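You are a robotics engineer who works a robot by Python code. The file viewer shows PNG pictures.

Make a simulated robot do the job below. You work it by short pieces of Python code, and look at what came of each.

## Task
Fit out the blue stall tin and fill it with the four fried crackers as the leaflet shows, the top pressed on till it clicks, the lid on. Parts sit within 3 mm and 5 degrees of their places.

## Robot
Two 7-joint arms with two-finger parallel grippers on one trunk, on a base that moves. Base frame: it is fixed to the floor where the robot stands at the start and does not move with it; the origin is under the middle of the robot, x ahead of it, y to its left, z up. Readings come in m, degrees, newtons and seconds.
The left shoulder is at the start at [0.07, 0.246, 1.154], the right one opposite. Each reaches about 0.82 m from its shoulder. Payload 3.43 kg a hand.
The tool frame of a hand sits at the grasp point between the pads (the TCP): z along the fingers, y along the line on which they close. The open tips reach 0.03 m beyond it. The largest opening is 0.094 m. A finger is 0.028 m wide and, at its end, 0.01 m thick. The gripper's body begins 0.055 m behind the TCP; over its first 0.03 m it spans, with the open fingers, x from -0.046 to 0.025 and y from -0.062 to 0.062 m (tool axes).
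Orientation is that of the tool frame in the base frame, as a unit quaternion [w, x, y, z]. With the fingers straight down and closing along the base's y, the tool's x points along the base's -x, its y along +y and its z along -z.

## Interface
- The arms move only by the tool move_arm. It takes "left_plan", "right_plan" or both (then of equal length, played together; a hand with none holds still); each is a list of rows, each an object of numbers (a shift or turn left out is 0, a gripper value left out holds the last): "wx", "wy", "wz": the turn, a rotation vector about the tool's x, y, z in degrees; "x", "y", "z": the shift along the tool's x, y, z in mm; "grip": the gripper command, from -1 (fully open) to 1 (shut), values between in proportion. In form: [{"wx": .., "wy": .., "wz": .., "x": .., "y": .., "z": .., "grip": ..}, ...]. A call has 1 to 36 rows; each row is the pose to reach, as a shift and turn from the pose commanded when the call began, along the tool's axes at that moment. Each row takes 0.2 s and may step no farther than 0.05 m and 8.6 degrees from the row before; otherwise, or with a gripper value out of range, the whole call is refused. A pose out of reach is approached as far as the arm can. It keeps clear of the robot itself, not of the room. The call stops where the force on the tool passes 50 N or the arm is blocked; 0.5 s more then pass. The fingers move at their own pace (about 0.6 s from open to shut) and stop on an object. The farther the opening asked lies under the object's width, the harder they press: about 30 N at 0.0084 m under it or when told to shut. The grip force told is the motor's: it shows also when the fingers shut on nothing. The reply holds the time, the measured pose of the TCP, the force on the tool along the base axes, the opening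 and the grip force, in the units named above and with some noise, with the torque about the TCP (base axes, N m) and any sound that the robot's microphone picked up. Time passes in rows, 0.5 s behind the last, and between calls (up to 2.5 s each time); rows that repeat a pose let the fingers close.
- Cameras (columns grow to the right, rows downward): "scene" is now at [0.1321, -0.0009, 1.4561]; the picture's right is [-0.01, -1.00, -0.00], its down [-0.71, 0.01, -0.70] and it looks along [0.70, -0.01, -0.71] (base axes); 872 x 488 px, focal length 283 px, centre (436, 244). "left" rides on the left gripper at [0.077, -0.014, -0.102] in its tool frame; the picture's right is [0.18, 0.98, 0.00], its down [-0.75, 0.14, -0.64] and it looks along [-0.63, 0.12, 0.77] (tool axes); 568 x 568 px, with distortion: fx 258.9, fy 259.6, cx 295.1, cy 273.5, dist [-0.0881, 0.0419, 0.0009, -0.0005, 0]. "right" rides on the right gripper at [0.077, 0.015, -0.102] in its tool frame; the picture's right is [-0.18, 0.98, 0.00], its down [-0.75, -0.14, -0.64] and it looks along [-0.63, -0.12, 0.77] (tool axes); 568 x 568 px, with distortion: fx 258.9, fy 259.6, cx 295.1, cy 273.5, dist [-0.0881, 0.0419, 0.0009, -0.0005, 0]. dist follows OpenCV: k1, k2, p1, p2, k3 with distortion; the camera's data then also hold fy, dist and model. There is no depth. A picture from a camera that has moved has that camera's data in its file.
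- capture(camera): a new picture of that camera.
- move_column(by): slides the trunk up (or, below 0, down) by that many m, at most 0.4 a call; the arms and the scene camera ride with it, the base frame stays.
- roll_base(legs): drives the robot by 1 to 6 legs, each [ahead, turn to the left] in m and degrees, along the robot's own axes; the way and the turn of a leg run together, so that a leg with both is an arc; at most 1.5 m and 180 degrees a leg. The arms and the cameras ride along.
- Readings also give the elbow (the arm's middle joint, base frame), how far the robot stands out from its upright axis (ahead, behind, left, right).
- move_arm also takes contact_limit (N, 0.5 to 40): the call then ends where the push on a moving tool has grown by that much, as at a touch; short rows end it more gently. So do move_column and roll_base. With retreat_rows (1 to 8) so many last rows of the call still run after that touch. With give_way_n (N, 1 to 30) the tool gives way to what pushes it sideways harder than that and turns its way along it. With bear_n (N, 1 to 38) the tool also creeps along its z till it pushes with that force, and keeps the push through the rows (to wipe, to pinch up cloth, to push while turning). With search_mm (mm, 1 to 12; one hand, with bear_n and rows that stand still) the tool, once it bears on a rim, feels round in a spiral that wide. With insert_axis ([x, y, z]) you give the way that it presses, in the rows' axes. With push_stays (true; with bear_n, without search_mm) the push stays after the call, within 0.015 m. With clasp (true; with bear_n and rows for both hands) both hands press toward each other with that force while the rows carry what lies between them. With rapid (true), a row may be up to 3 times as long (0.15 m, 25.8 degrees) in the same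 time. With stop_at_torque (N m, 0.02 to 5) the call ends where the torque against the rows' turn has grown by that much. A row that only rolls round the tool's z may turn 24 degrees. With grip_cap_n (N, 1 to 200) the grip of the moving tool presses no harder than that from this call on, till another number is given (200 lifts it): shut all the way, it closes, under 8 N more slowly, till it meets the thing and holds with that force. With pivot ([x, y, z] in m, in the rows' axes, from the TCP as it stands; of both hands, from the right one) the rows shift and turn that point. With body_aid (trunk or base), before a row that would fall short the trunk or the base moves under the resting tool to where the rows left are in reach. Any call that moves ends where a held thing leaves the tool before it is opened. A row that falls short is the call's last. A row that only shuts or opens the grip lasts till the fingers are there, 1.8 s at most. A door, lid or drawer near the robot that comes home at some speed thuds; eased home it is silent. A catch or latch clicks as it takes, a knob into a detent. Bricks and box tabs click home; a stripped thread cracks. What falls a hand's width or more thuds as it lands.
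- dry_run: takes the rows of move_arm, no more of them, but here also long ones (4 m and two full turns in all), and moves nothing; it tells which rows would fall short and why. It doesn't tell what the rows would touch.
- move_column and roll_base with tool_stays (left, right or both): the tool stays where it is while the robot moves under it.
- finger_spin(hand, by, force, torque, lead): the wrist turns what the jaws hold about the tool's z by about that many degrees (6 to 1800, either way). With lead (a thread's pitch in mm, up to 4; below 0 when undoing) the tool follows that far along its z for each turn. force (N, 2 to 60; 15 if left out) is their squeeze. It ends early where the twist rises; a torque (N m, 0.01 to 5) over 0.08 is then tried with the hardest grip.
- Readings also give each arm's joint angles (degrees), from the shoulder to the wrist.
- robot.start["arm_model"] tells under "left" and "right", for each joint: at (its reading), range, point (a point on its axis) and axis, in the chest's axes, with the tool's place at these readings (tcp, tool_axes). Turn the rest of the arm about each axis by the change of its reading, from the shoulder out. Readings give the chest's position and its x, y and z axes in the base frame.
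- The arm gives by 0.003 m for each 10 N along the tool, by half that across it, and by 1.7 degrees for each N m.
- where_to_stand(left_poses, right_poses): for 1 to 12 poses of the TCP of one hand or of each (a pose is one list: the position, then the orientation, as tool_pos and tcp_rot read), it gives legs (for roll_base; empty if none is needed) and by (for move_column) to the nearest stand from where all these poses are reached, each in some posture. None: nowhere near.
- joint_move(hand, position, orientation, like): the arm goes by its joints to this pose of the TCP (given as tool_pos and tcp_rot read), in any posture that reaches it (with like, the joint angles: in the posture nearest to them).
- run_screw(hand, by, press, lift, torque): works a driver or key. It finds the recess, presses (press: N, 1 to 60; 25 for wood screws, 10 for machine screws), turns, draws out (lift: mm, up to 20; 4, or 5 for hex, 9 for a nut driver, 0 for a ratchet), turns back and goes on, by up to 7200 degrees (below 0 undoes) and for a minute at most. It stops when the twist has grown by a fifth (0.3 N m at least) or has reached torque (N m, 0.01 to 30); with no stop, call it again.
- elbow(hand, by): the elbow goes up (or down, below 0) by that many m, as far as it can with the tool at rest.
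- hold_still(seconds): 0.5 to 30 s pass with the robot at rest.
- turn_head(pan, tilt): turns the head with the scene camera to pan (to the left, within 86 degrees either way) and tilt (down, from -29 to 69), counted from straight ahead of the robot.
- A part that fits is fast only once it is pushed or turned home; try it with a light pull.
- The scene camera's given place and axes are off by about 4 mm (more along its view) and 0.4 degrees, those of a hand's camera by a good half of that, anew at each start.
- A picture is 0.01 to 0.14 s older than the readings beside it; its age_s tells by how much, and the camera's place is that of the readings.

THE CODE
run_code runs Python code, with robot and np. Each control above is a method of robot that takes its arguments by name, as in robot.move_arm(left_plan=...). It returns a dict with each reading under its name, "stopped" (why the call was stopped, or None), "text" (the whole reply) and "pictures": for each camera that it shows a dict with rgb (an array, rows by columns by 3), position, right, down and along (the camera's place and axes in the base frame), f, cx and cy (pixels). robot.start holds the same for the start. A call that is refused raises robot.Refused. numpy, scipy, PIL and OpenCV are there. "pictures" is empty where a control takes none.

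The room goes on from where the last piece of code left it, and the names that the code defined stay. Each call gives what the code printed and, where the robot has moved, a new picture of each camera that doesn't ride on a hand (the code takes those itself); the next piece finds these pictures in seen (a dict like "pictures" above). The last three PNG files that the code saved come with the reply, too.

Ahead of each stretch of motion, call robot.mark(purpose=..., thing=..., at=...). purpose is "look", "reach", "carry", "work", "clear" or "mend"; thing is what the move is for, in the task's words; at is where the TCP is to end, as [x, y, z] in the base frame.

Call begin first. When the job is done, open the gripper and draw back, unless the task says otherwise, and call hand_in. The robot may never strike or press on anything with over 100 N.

Request:
begin()

```text
The code runs in /workdir/runs/start0.
time_s: 0.0
left_tool_pos: [0.53, 0.1461, 1.234]
left_tcp_rot: [0.0, 0.0, 1.0, 0.0]
left_force: [-0.9, -0.3, -0.3]
left_wrist_torque: [0.0, -0.01, -0.02]
left_gripper_width: 0.0942
left_finger_force: 0.1
left_joint angles: [149.2, 15.5, 40.8, 71.6, 6.2, -112.4, 67.7]
left_elbow: [0.237, 0.3047, 1.3858]
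right_tool_pos: [0.3674, -0.2141, 1.1326]
right_tcp_rot: [0.001, -0.001, 1.0, 0.0]
right_force: [-0.3, -0.5, -0.2]
right_wrist_torque: [0.03, -0.01, 0.0]
right_gripper_width: 0.0937
right_finger_force: 0.1
right_joint angles: [168.8, 49.1, 36.4, 125.1, -15.8, -98.6, 79.5]
right_elbow: [0.133, -0.4519, 1.3531]
trunk travel left (down, up): [-0.734, 0.106]
robot x, y, heading: [0.0006, 0.0007, 0.2]
stands out: [0.586, 0.272, 0.383, 0.532]
chest position: [0.0, 0.0002, 1.1533]
chest axes: [[1.0, 0.0, -0.0001], [0.0, 1.0, 0.0001], [0.0001, -0.0001, 1.0]]
head pan, tilt: [-0.6, 45.3]
at 0 s; pictures: scene
```

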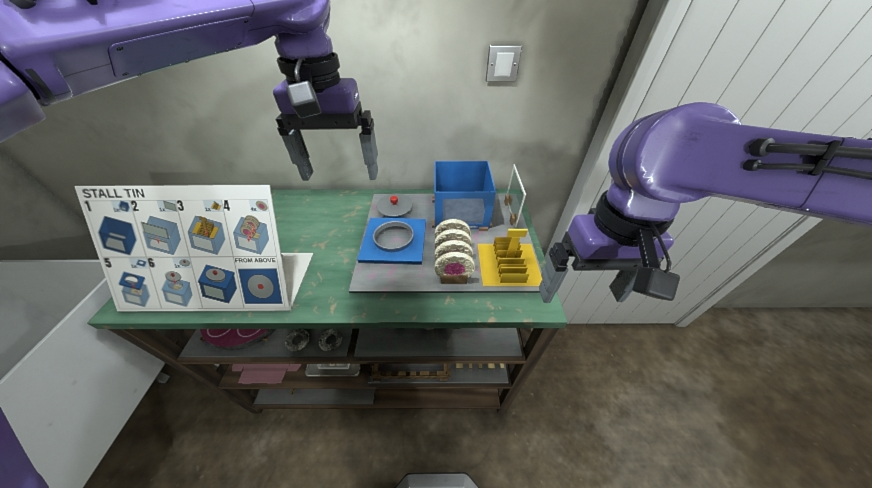

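```python
import numpy as np, cv2, json
from PIL import Image
print(robot.start.keys())
for k,v in robot.start.items():
    if k not in ('pictures','text'): print(k, v)
P0={}
for c in ['scene','left','right']:
    r=robot.capture(camera=c)
    p=r['pictures'][c]; P0[c]=p
    print(c,{k:v for k,v in p.items() if k!='rgb'})
def crop(p,x0,y0,x1,y1,s,name):
    im=Image.fromarray(np.asarray(p['rgb']).astype(np.uint8)).crop((x0,y0,x1,y1))
    im=im.resize((int((x1-x0)*s),int((y1-y0)*s)),Image.LANCZOS); im.save(name)
crop(P0['scene'],65,175,325,325,5,'leaf.png')
crop(P0['left'],0,0,568,568,1.6,'l.png')
crop(P0['right'],0,0,568,568,1.6,'r.png')
```

```text
dict_keys(['stopped', 'text', 'time_s', 'left_tool_pos', 'left_tcp_rot', 'left_force', 'left_wrist_torque', 'left_gripper_width', 'left_finger_force', 'left_joint angles', 'left_elbow', 'right_tool_pos', 'right_tcp_rot', 'right_force', 'right_wrist_torque', 'right_gripper_width', 'right_finger_force', 'right_joint angles', 'right_elbow', 'trunk travel left (down, up)', 'robot x, y, heading', 'stands out', 'chest position', 'chest axes', 'head pan, tilt', 'pictures', 'arm_model'])
stopped None
time_s 0.0
left_tool_pos [0.53, 0.1461, 1.234]
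left_tcp_rot [0.0, 0.0, 1.0, 0.0]
left_force [-0.9, -0.3, -0.3]
left_wrist_torque [0.0, -0.01, -0.02]
left_gripper_width 0.0942
left_finger_force 0.1
left_joint angles [149.2, 15.5, 40.8, 71.6, 6.2, -112.4, 67.7]
left_elbow [0.237, 0.3047, 1.3858]
right_tool_pos [0.3674, -0.2141, 1.1326]
right_tcp_rot [0.001, -0.001, 1.0, 0.0]
right_force [-0.3, -0.5, -0.2]
right_wrist_torque [0.03, -0.01, 0.0]
right_gripper_width 0.0937
right_finger_force 0.1
right_joint angles [168.8, 49.1, 36.4, 125.1, -15.8, -98.6, 79.5]
right_elbow [0.133, -0.4519, 1.3531]
trunk travel left (down, up) [-0.734, 0.106]
robot x, y, heading [0.0006, 0.0007, 0.2]
stands out [0.586, 0.272, 0.383, 0.532]
chest position [0.0, 0.0002, 1.1533]
chest axes [[1.0, 0.0, -0.0001], [0.0, 1.0, 0.0001], [0.0001, -0.0001, 1.0]]
head pan, tilt [-0.6, 45.3]
arm_model {'left': {'at': [149.2, 15.49, 40.8, 71.56, 6.2, -112.43, 67.67], 'range': [[-66.0, 170.0], [-23.0, 147.0], [-147.0, 147.0], [2.0, 144.0], [-164.0, 164.0], [-164.0, 164.0], [-172.0, 172.0]], 'point': [[0.0699, 0.1771, 0.0001], [0.0699, 0.2463, 0.0001], [0.1127, 0.2696, 0.072], [0.2346, 0.305, 0.2327], [0.3334, 0.2636, 0.2621], [0.5285, 0.1469, 0.2704], [0.5285, 0.1469, 0.2154]], 'axis': [[0.0, -1.0, 0.0001], [-0.859, 0.0, 0.512], [-0.4934, -0.2671, -0.8278], [0.4577, 0.7295, -0.5082], [-0.8577, 0.5128, -0.0364], [-0.8012, -0.3291, 0.4998], [-0.0005, 0.0002, 1.0]], 'slides': [False, False, False, False, False, False, False], 'tcp': [0.5286, 0.1469, 0.0804], 'tool_axes': [[-1.0, -0.0002, -0.0005], [-0.0002, 1.0, -0.0002], [0.0005, -0.0002, -1.0]]}, 'right': {'at': [168.82, 49.12, 36.42, 125.08, -15.81, -98.59, 79.53], 'range': [[-66.0, 170.0], [-23.0, 147.0], [-147.0, 147.0], [2.0, 144.0], [-164.0, 164.0], [-164.0, 164.0], [-172.0, 172.0]], 'point': [[0.0699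, -0.177, 0.0001], [0.0699, -0.2462, 0.0001], [0.0809, -0.3119, 0.0559], [0.1326, -0.4536, 0.1944], [0.2196, -0.3848, 0.2003], [0.3661, -0.2136, 0.1692], [0.3662, -0.2136, 0.1142]], 'axis': [[0.0, -1.0, 0.0001], [0.981, 0.0, -0.1938], [0.1269, -0.756, 0.6421], [-0.4644, 0.5267, 0.7119], [0.6443, 0.7525, -0.1365], [0.8525, -0.1557, -0.499], [0.0016, 0.0009, -1.0]], 'slides': [False, False, False, False, False, False, False], 'tcp': [0.3664, -0.2134, -0.0208], 'tool_axes': [[-1.0, -0.0013, -0.0016], [-0.0013, 1.0, 0.0009], [0.0016, 0.0009, -1.0]]}}
scene {'position': array([ 1.3210e-01, -9.0000e-04,  1.4561e+00]), 'right': array([-9.6e-03, -1.0e+00, -1.0e-04]), 'down': array([-0.7113,  0.0069, -0.7029]), 'along': array([ 0.7029, -0.0067, -0.7113]), 'f': 282.8, 'cx': 436.0, 'cy': 244.0, 'age_s': 0.037}
left {'position': array([0.4518, 0.1303, 1.3364]), 'right': array([-1.858e-01,  9.826e-01, -2.000e-04]), 'down': array([0.753 , 0.1424, 0.6424]), 'along': array([ 0.6313,  0.1192, -0.7663]), 'f': 258.9, 'cx': 295.1, 'cy': 273.5, 'fy': 259.6, 'dist': array([-0.0881,  0.0419,  0.0009, -0.0005,  0.    ]), 'model': 'radial', 'age_s': 0.044}
right {'position': array([ 0.2902, -0.1987,  1.2336]), 'right': array([1.831e-01, 9.830e-01, 1.000e-04]), 'down': array([ 0.7531, -0.1403,  0.6427]), 'along': array([ 0.6318, -0.1177, -0.7661]), 'f': 258.9, 'cx': 295.1, 'cy': 273.5, 'fy': 259.6, 'dist': array([-0.0881,  0.0419,  0.0009, -0.0005,  0.    ]), 'model': 'radial', 'age_s': 0.027}
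at 0 s; pictures: leaf.png, l.png, r.png
```

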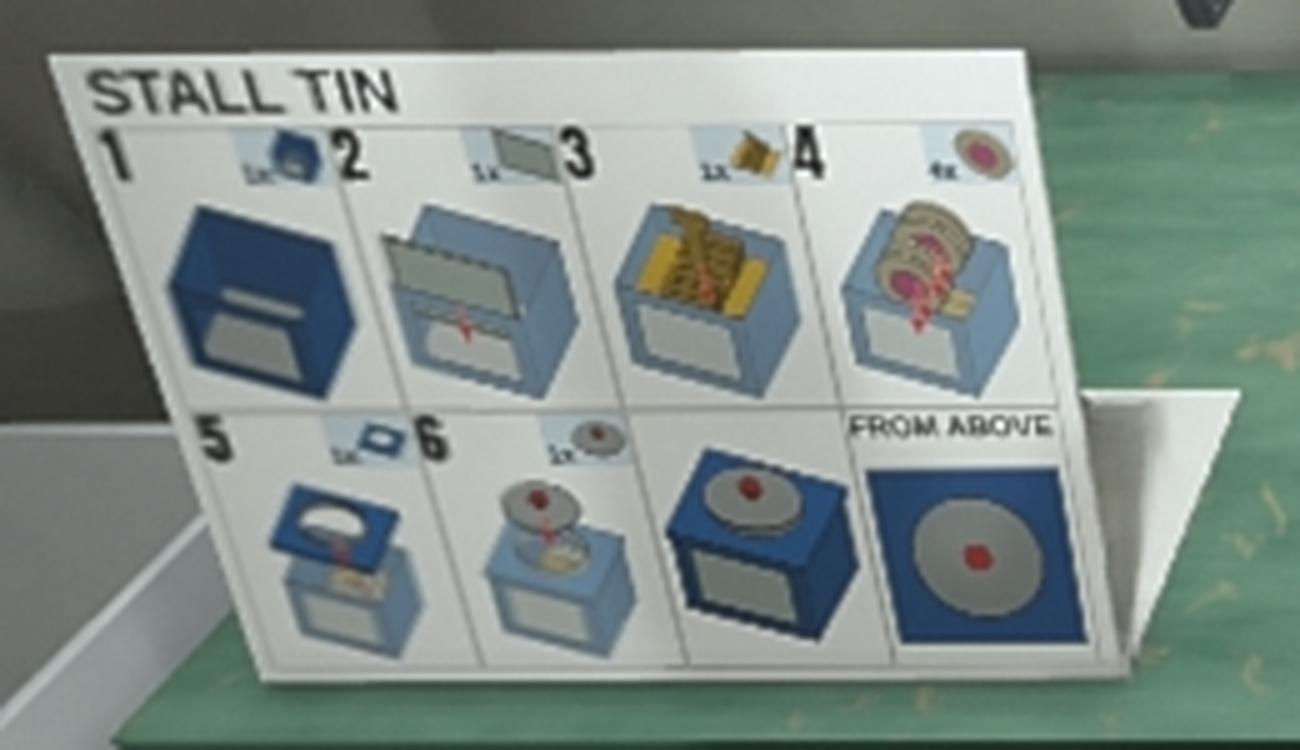

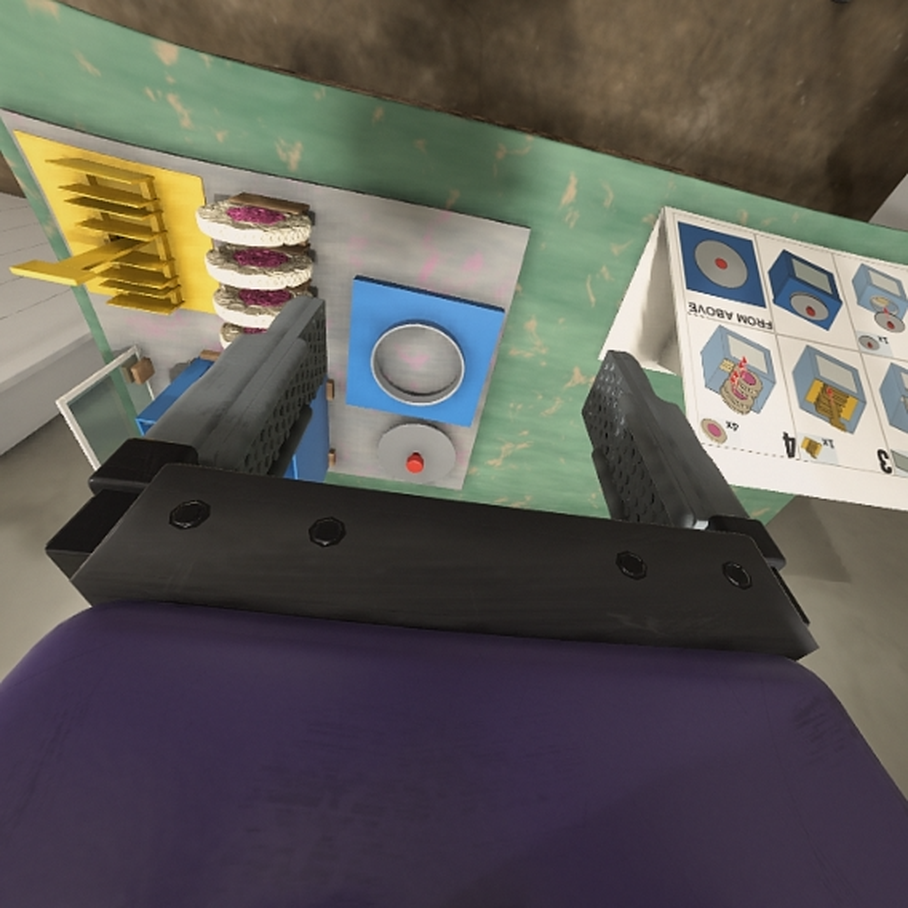

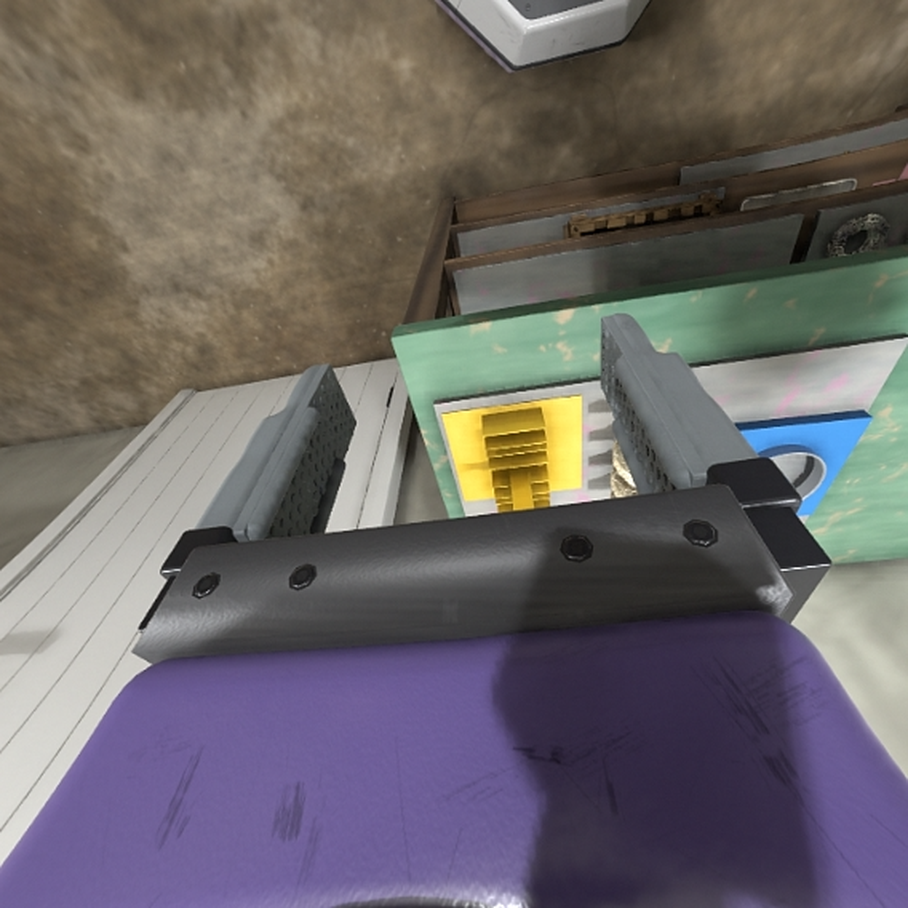

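```python
def cap(c,n=6):
    acc=None
    for i in range(n):
        r=robot.capture(camera=c); p=r['pictures'][c]
        a=np.asarray(p['rgb']).astype(float)
        acc=a if acc is None else acc+a
    p=dict(p); p['rgb']=acc/n
    return p
for c in ['scene','left','right']: P0[c]=cap(c,8)
def crop(p,x0,y0,x1,y1,s,name,grid=0,rot=False,pts=None,lines=None,gam=1.0):
    a=np.asarray(p['rgb']).astype(np.float32)
    a=255*(np.clip(a,0,255)/255)**gam
    W,H=int((x1-x0)*s),int((y1-y0)*s)
    # out pixel (i,j) centre <-> source coordinate (x0+(i+.5)/s) with pixel k covering [k,k+1]
    M=np.array([[1/s,0,x0+0.5/s-0.5],[0,1/s,y0+0.5/s-0.5]])
    im=cv2.warpAffine(a,M,(W,H),flags=cv2.INTER_CUBIC|cv2.WARP_INVERSE_MAP)
    im=np.ascontiguousarray(np.clip(im,0,255).astype(np.uint8))
    T=lambda u,v:(int(round(((u-x0)*s-0.5)*16)),int(round(((v-y0)*s-0.5)*16)))
    if lines is not None:
        for L in lines:
            col=(255,0,0)
            if isinstance(L,tuple): L,col=L
            for a_,b_ in zip(L[:-1],L[1:]):
                if max(abs(np.array([a_,b_])).ravel())<5000: cv2.line(im,T(*a_),T(*b_),col,1,cv2.LINE_AA,4)
    if pts is not None:
        for q in pts: cv2.circle(im,T(*q),3*16,(255,0,0),1,cv2.LINE_AA,4)
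    if grid:
        for u in range(int(np.ceil(x0/grid))*grid,int(x1),grid):
            X=int((u-x0)*s); cv2.line(im,(X,0),(X,8),(255,0,0),1); cv2.putText(im,str(u),(X+2,20),0,0.4,(255,0,0),1)
            for v in range(int(np.ceil(y0/grid))*grid,int(y1),grid):
                Y=int((v-y0)*s); cv2.circle(im,(X,Y),1,(255,0,255),-1)
        for v in range(int(np.ceil(y0/grid))*grid,int(y1),grid):
            Y=int((v-y0)*s); cv2.line(im,(0,Y),(8,Y),(255,0,0),1); cv2.putText(im,str(v),(10,Y+4),0,0.4,(255,0,0),1)
    if rot: im=im[::-1,::-1]
    Image.fromarray(im).save(name)
crop(P0['scene'],340,150,560,300,7,'s.png',grid=10)
crop(P0['left'],0,50,350,320,4,'l.png',grid=20)
crop(P0['left'],400,120,568,320,6,'l2.png',rot=True)
```

```text
at 0 s; pictures: s.png, l.png, l2.png
```

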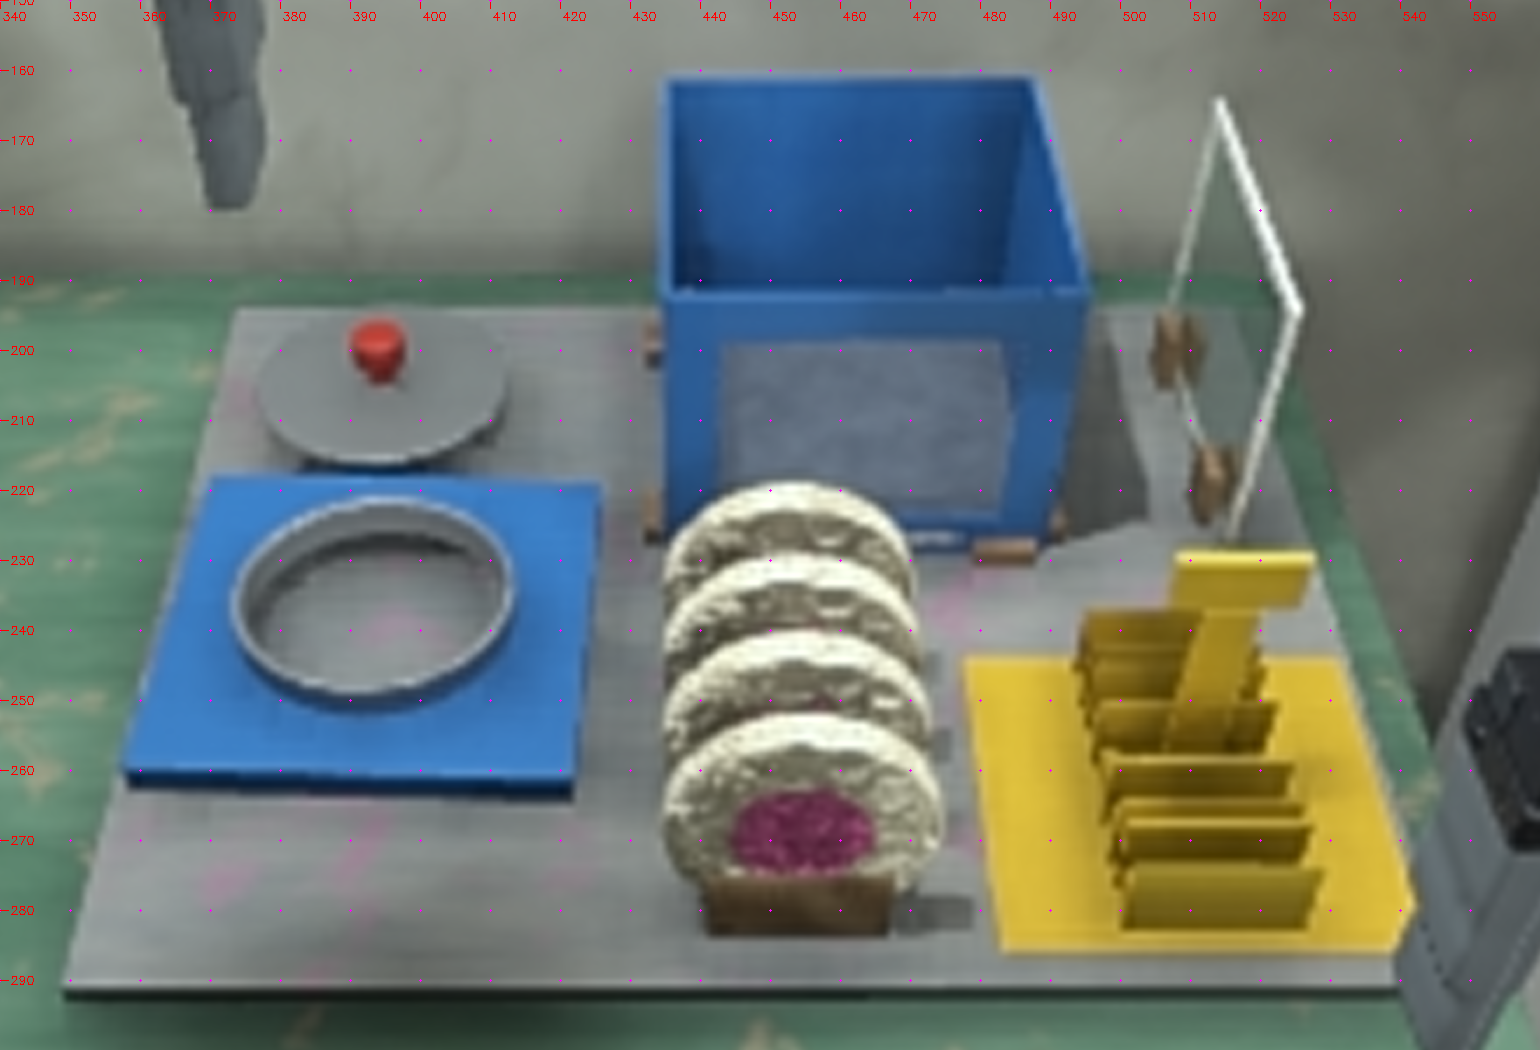

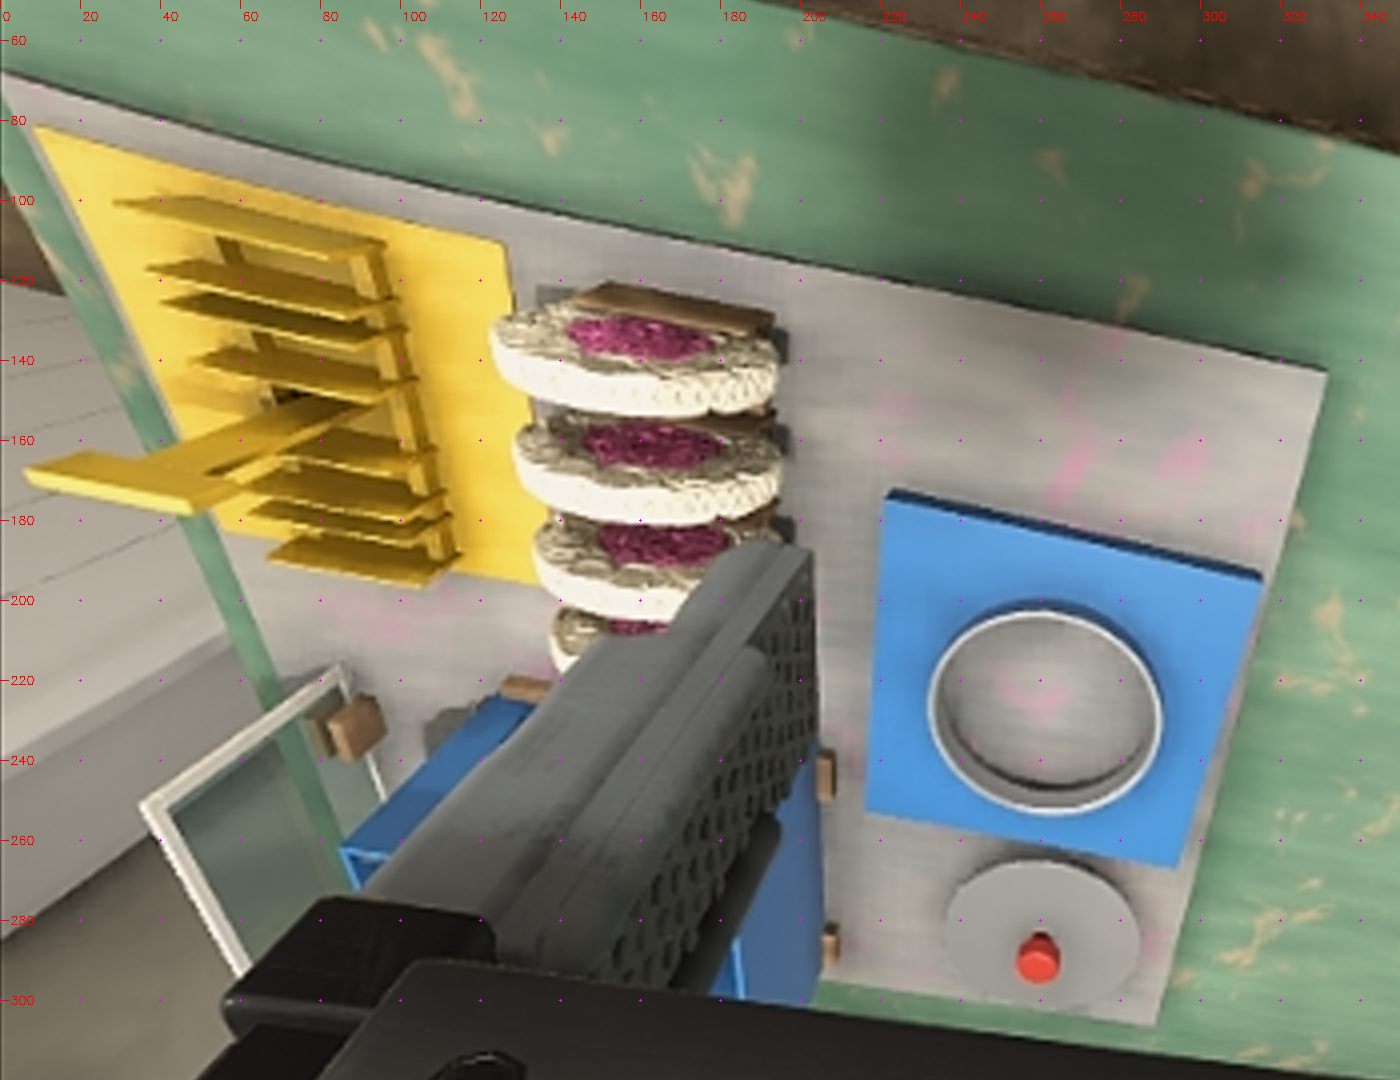

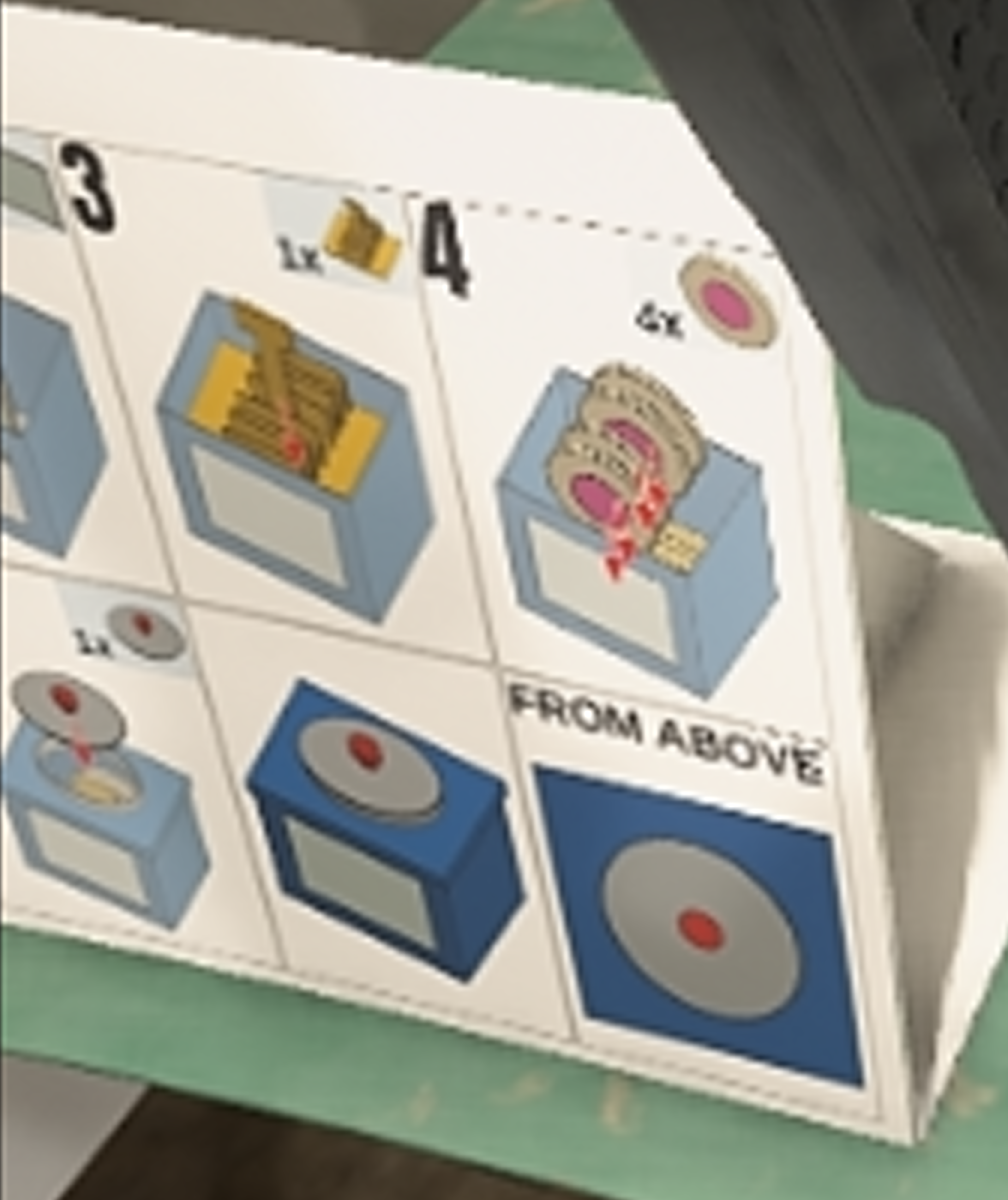

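```python
from scipy.spatial.transform import Rotation as Rot, Slerp
from scipy.optimize import least_squares
np.set_printoptions(precision=4,suppress=True,linewidth=160)
def camR(p):
    R=np.array([p['right'],p['down'],p['along']]).T
    U,_,Vt=np.linalg.svd(R); return U@Vt
def KD(p):
    return np.array([[p['f'],0,p['cx']],[0,p.get('fy',p['f']),p['cy']],[0,0,1.]]), np.array(p.get('dist',np.zeros(5)),float)
def ray(p,uv):
    K,D=KD(p)
    n=cv2.undistortPointsIter(np.array([[uv]],float),K,D,None,None,(3,50,1e-9))[0,0]
    d=camR(p)@np.array([n[0],n[1],1]); return np.array(p['position'],float),d/np.linalg.norm(d)
def proj(p,X):
    K,D=KD(p); X=np.atleast_2d(np.array(X,float))
    Xc=(X-np.array(p['position']))@camR(p)
    return cv2.projectPoints(Xc,np.zeros(3),np.zeros(3),K,D)[0][:,0]
def onpl(p,uv,val,ax=2):
    o,d=ray(p,uv); return o+d*(val-o[ax])/d[ax]
def tri(*obs):
    A=np.zeros((3,3));b=np.zeros(3)
    for p,uv in obs:
        o,d=ray(p,uv);M=np.eye(3)-np.outer(d,d);A+=M;b+=M@o
    X=np.linalg.solve(A,b)
    return X,[np.round(proj(p,X)[0]-uv,1) for p,uv in obs]
S=lambda X,Y:(340+X/7,150+Y/7)
L=lambda X,Y:(X/4,50+Y/4)
pairs={'tray nl':(S(63,987),L(1328,373)),'tray fl':(S(237,308),L(1155,1025)),
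'top nl':(S(124,768),L(1262,581)),'top nr':(S(574,780),L(886,499)),'top fr':(S(602,485),L(866,810)),'top fl':(S(211,476),L(1177,867)),
'knob':(S(377,335),L(1039,965)),'rack nl':(S(1002,951),L(503,243)),'rack nr':(S(1432,951),L(33,125)),
'T l':(S(1176,556),L(195,511)),'T r':(S(1314,556),L(26,476)),'pane nt':(S(1300,308),L(142,806)),'tin nr':(S(1090,293),L(341,848))}
for k,(a,b) in pairs.items():
    try: print(k,*tri((P0['scene'],a),(P0['left'],b)))
    except Exception as e: print(e);break
```

```text
tray nl [0.5427 0.2099 0.8776] [array([ 0.1, -0. ]), array([ 0.2, -0. ])]
tray fl [0.9211 0.2016 0.8976] [array([-0.4,  0.2]), array([-0.5,  0.3])]
top nl [0.6291 0.2009 0.8962] [array([ 0., -0.]), array([ 0., -0.])]
top nr [0.6249 0.0325 0.8912] [array([-0.4,  0.3]), array([-0.7,  0.3])]
top fr [0.7916 0.0246 0.8945] [array([-0.4,  0.4]), array([-0.7,  0.5])]
top fl [0.7908 0.1922 0.9031] [array([-0.1,  0. ]), array([-0.1,  0. ])]
knob [0.8527 0.1253 0.93  ] [array([-0.6,  0.6]), array([-1. ,  0.7])]
rack nl [ 0.5547 -0.1221  0.8761] [array([-0.5,  0.5]), array([-1. ,  0.5])]
rack nr [ 0.5527 -0.2762  0.8758] [array([-0.6,  0.7]), array([-1.7,  0.6])]
T l [ 0.6278 -0.176   0.9995] [array([-0.5,  0.8]), array([-1.6,  1. ])]
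T r [ 0.626  -0.2224  1.0003] [array([-0.6,  0.9]), array([-2. ,  1.1])]
pane nt [ 0.7631 -0.2486  1.0032] [array([-0.6,  1.3]), array([-2. ,  1.7])]
tin nr [ 0.7628 -0.1661  1.0115] [array([-0.6,  1.1]), array([-1.5,  1.5])]
at 0 s; pictures: none, as the robot has not moved
```

```python
ps=P0['scene']
for n,uv,z in [('tab fr',(566,323),0.872),('tab fl',(89,323),0.872),('tab back',(350,189.5),0.872),('leg r',(505,412),0),('leg l',(256,412),0),('wall',(780,308),0),('door',(620,325),0)]:
    print(n,onpl(ps,uv,z))
print('leaf bottom r',tri((ps,(291,310)),(P0['left'],(666/1.6,207/1.6))))
print('leaf back r',tri((ps,(313,253)),(P0['left'],(600/1.6,358/1.6))))
crop(P0['scene'],380,440,500,488,8,'s.png',grid=10)
crop(P0['right'],240,0,568,340,3.5,'r.png',grid=20)
def Rz(yaw):  # tool down; yaw 0: tool x = -base x
    return Rot.from_euler('z',yaw,degrees=True)*Rot.from_quat([0,1,0,0])
def q(R): 
    x,y,z,w=R.as_quat(); return [w,x,y,z]
for yaw in (90,-90):
    poses=[[0.84,-0.25,1.02]+q(Rz(0)),[0.84,-0.25,1.17]+q(Rz(0)),[0.78,-0.085,1.17]+q(Rz(yaw)),[0.627,-0.2,1.0]+q(Rz(yaw)),[0.58,-0.045,0.98]+q(Rz(yaw)),[0.91,-0.085,0.98]+q(Rz(yaw)),[0.91,-0.085,1.14]+q(Rz(yaw)),[0.87,0.125,0.93]+q(Rz(yaw))]
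    print(robot.where_to_stand(right_poses=poses))
```

```text
tab fr [ 0.4537 -0.2998  0.872 ]
tab fl [0.4642 0.7857 0.872 ]
tab back [0.9871 0.2994 0.872 ]
leg r [ 0.4907 -0.3189  0.    ]
leg l [0.5016 0.8168 0.    ]
wall [ 1.019  -2.0441  0.    ]
door [ 0.9185 -1.0464  0.    ]
leaf bottom r (array([0.4955, 0.3408, 0.8691]), [array([-0.5, -0. ]), array([-0.7, -0. ])])
leaf back r (array([0.6715, 0.336 , 0.878 ]), [array([ 0.3, -0. ]), array([0.3, 0. ])])
{'stopped': None, 'text': 'legs: [[0.0, -45.0], [0.2121, 0.0], [0.0, 105.0]]\nby: -0.1', 'legs': [[0.0, -45.0], [0.2121, 0.0], [0.0, 105.0]], 'by': -0.1, 'pictures': {}}
{'stopped': None, 'text': 'legs: [[0.0, -45.0], [0.2121, 0.0], [0.0, 105.0]]\nby: -0.1', 'legs': [[0.0, -45.0], [0.2121, 0.0], [0.0, 105.0]], 'by': -0.1, 'pictures': {}}
at 0 s; pictures: scene, s.png, r.png
```

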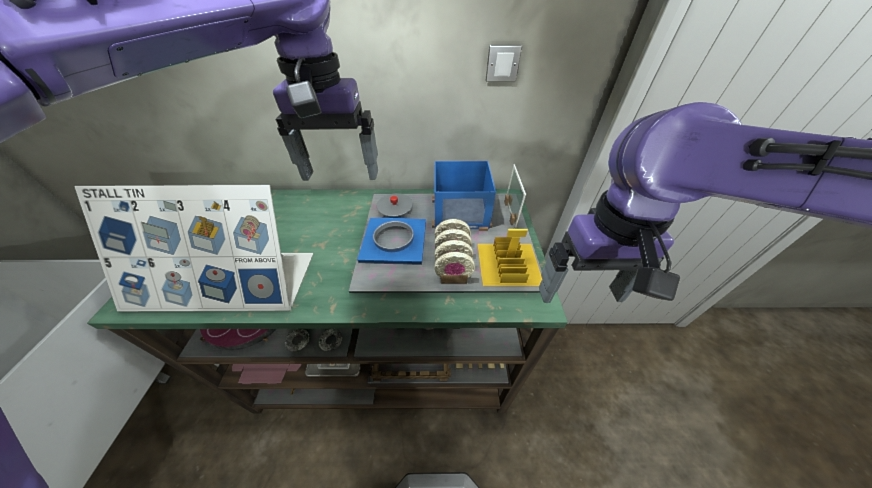

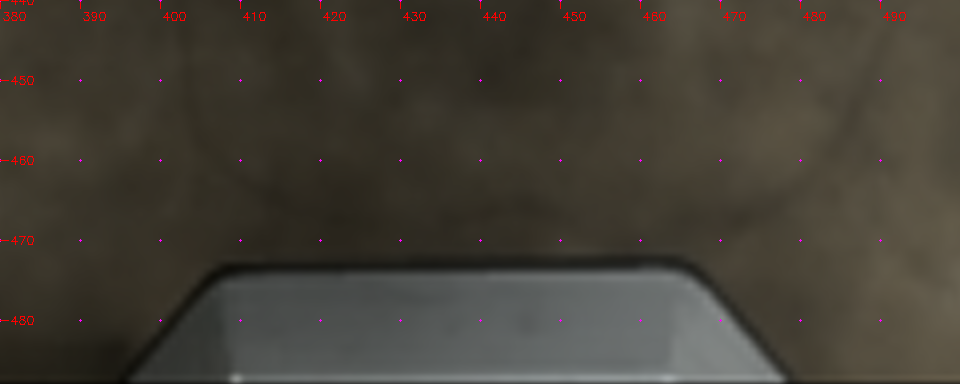

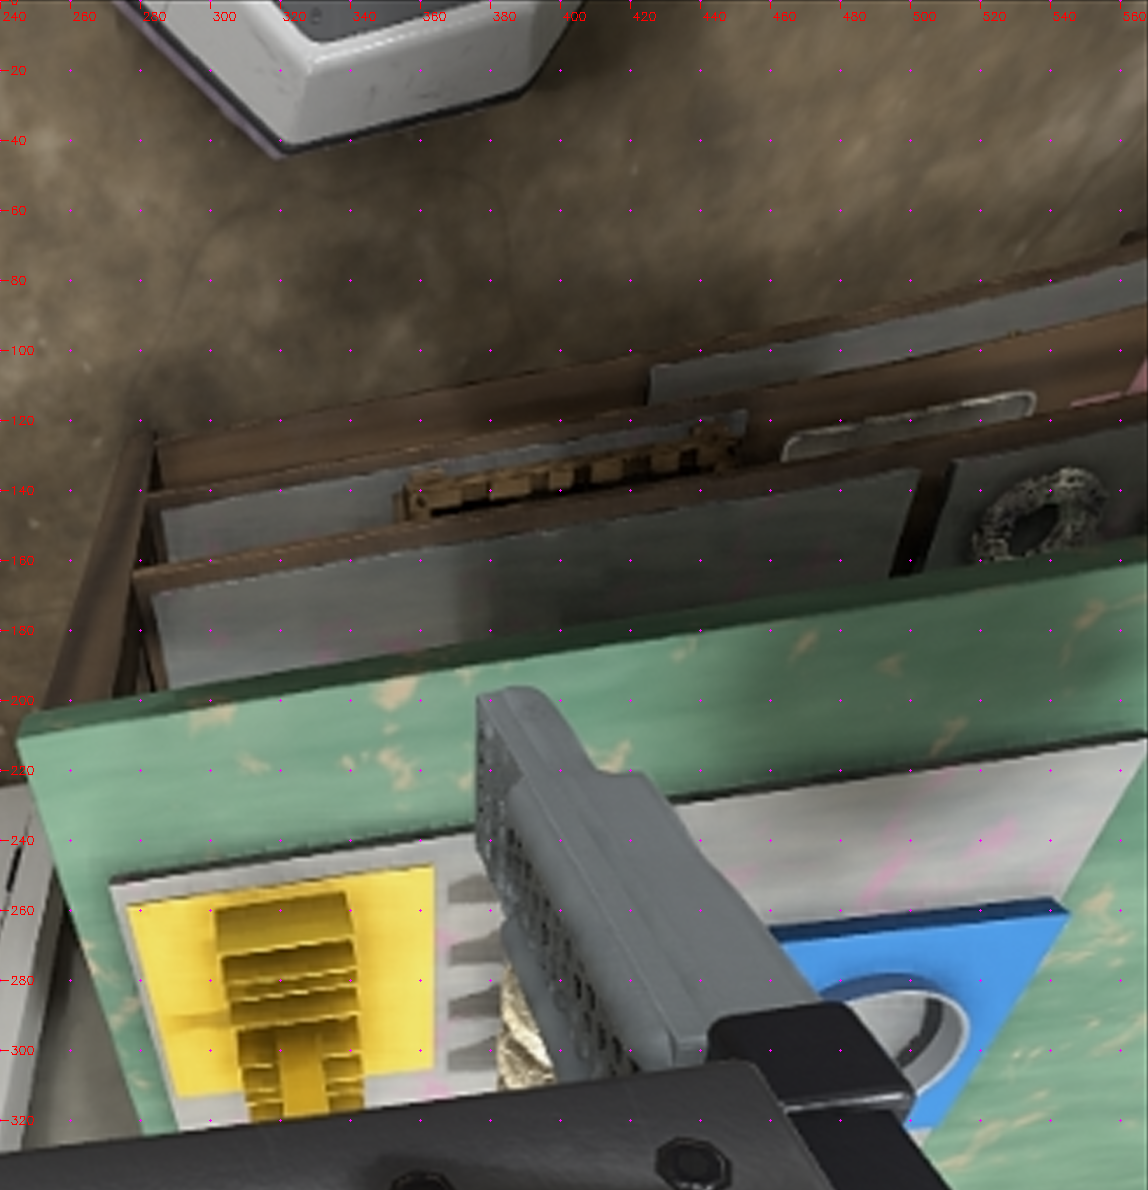

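```python
Rr=lambda X,Y:(240+X/3.5,Y/3.5)
def adj(p,c):
    R=camR(p); p2=dict(p)
    p2['position']=np.array(p['position'])+R@np.array(c[:3])
    R2=R@Rot.from_rotvec(c[3:]).as_matrix()
    p2['right'],p2['down'],p2['along']=R2.T
    return p2
def rect(c,sx,sy,z):  # c = x,y,yaw,hx,hy
    a=c[2];u=np.array([np.cos(a),np.sin(a)]);v=np.array([-u[1],u[0]])
    return np.r_[np.array(c[:2])+sx*c[3]*u+sy*c[4]*v,z]
class Par:
    def __init__(s,d): s.d={k:np.atleast_1d(np.array(v,float)) for k,v in d.items()}
    def vec(s): return np.concatenate(list(s.d.values()))
    def un(s,x):
        o={};i=0
        for k,v in s.d.items(): o[k]=x[i:i+len(v)]; i+=len(v)
        return o
par=Par(dict(scene=np.zeros(6),left=np.zeros(6),right=np.zeros(6),zt=.88,tray=[.74,-.04,0,.2,.245],top=[.71,.11,0,.085,.085,.895],rack=[.63,-.2,0,.072,.076,1.0,.023],tin=[.845,-.085,0,.08,.08,1.01],pane=[.84,-.25,0,.075,0,1.0],knob=[.86,.125,.92]))
def pt(g,n):
    zt=g['zt'][0];k=n[0]
    if k=='tray': return rect(g['tray'],n[1],n[2],zt)
    if k=='top': return rect(g['top'],n[1],n[2],g['top'][5])
    if k=='rack': return rect(g['rack'],n[1],n[2],zt+.002)
    if k=='T': return rect(g['rack'],0,n[1]*g['rack'][6]/g['rack'][4],g['rack'][5])
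    if k in('tin','pane'): return rect(g[k],n[1],n[2],g[k][5] if n[3] else zt)
    if k=='knob': return g['knob']
obs=[('scene',('tray',-1,1),S(63,987)),('scene',('tray',1,1),S(237,308)),('left',('tray',-1,1),L(1328,373)),('left',('tray',1,1),L(1155,1025)),('right',('tray',-1,-1),Rr(110,885)),
('scene',('top',-1,1),S(124,768)),('scene',('top',-1,-1),S(574,780)),('scene',('top',1,-1),S(602,485)),('scene',('top',1,1),S(211,476)),
('left',('top',-1,1),L(1262,581)),('left',('top',-1,-1),L(886,499)),('left',('top',1,-1),L(866,810)),('left',('top',1,1),L(1177,867)),('right',('top',-1,1),Rr(1069,912)),
('scene',('knob',),S(377,335)),('left',('knob',),L(1039,965)),
('scene',('rack',-1,1),S(1002,951)),('scene',('rack',1,1),S(963,658)),('scene',('rack',1,-1),S(1339,658)),('left',('rack',-1,1),L(503,243)),('left',('rack',-1,-1),L(33,125)),
('right',('rack',-1,-1),Rr(127,906)),('right',('rack',-1,1),Rr(433,866)),('right',('rack',1,1),Rr(434,1069)),('right',('rack',1,-1),Rr(177,1099)),
('scene',('T',1),S(1176,556)),('left',('T',1),L(195,511)),('scene',('T',-1),S(1314,556)),('left',('T',-1),L(26,476)),
('scene',('tin',1,1,1),S(664,77)),('scene',('tin',1,-1,1),S(1036,76)),('scene',('tin',-1,1,1),S(661,295)),('scene',('tin',-1,-1,1),S(1091,294)),('scene',('tin',-1,-1,0),S(1050,545)),('left',('tin',-1,-1,1),L(341,848)),
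('scene',('pane',-1,0,1),S(1300,308)),('scene',('pane',1,0,1),S(1220,99)),('left',('pane',-1,0,1),L(142,806)),('left',('pane',-1,0,0),L(338,665)),('scene',('pane',-1,0,0),S(1232,540))]
PRI={'scene':np.r_[.003,.003,.005,np.radians([.3]*3)],'left':np.r_[.002,.002,.003,np.radians([.2]*3)],'right':np.r_[.002,.002,.003,np.radians([.2]*3)]}
def res(x):
    g=par.un(x);cs={c:adj(P0[c],g[c]) for c in PRI}
    r=[(proj(cs[c],pt(g,n))[0]-uv)/.4 for c,n,uv in obs]
    return np.concatenate(r+[g[c]/PRI[c] for c in PRI]+[g['pane'][4:5]])
s=least_squares(res,par.vec(),x_scale=1e-3,loss='soft_l1');G0=par.un(s.x)
for k,v in G0.items(): print(k,v)
print(np.round(s.fun[:2*len(obs)]*.4,1))
AM=robot.start['arm_model']
def fk(h,qq):
    m=AM[h];R=np.eye(3);t=np.zeros(3);pts=[]
    for i in range(7):
        p=np.array(m['point'][i]);pts.append(R@p+t)
        Ri=Rot.from_rotvec(np.array(m['axis'][i])*np.radians(qq[i]-m['at'][i])).as_matrix()
        t=t+R@(p-Ri@p);R=R@Ri
    return R@np.array(m['tcp'])+t,R@np.array(m['tool_axes']).T,pts
def ik(h,pos,R,q0,base=(0,0,0),cz=1.1533):
    B=Rot.from_euler('z',base[2],degrees=True).as_matrix()
    pc=B.T@(np.array(pos)-[base[0],base[1],cz]);Rc=B.T@R.as_matrix()
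    rg=np.array(AM[h]['range']);q0=np.clip(q0,rg[:,0]+3.1,rg[:,1]-3.1)
    def f(x):
        p,Rm,_=fk(h,x);return np.r_[(p-pc)*1000,Rot.from_matrix(Rm@Rc.T).as_rotvec()*300,(x-q0)*.003]
    s=least_squares(f,q0,bounds=(rg[:,0]+3,rg[:,1]-3))
    return s.x,np.linalg.norm(s.fun[:6]),B@fk(h,s.x)[2][3]+[base[0],base[1],cz]
```

```text
scene [ 0.0017  0.0016  0.002  -0.0069 -0.0001  0.0035]
left [ 0.0002  0.0006  0.0015 -0.0013  0.0007  0.0005]
right [ 0.0002  0.     -0.003   0.0008  0.0012 -0.0002]
zt [0.8617]
tray [ 0.7511 -0.0392 -0.0102  0.2061  0.2504]
top [ 0.7242  0.1141 -0.0456  0.0876  0.0877  0.8729]
rack [ 0.6316 -0.2053 -0.0173  0.0746  0.0781  0.9888  0.0241]
tin [ 0.8599 -0.0908 -0.0107  0.0841  0.0847  0.9962]
pane [ 0.8518 -0.257  -0.0074  0.0796 -0.      0.9905]
knob [0.8812 0.1276 0.9006]
[-0.1 -0.1 -0.1 -0.1  0.1 -0.1 -0.2 -0.1  0.   0.1  0.1  0.3  0.1  0.1 -0.1 -0.2  0.2 -0.   0.   0.3 -0.1 -0.1  0.2 -0.1 -0.  -0.   0.1  0.  -0.3  0.3 -0.2
  0.1 -0.1 -0.5 -0.2 -0.5 -0.3 -0.4 -0.1  0.1  0.1 -0.1 -0.2  0.2  0.3 -0.2 -0.3  0.   0.1 -0.1 -0.  -0.  -0.1 -0.5  0.3  0.  -0.   0.  -0.2 -0.   0.3 -0.
  0.1  0.1  0.4  0.1 -0.3  0.3  0.1  0.2 -0.   0.1 -0.  -0.   0.1  0.4 -0.1 -0.1  0.3  1.4]
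at 0 s; pictures: none, as the robot has not moved
```

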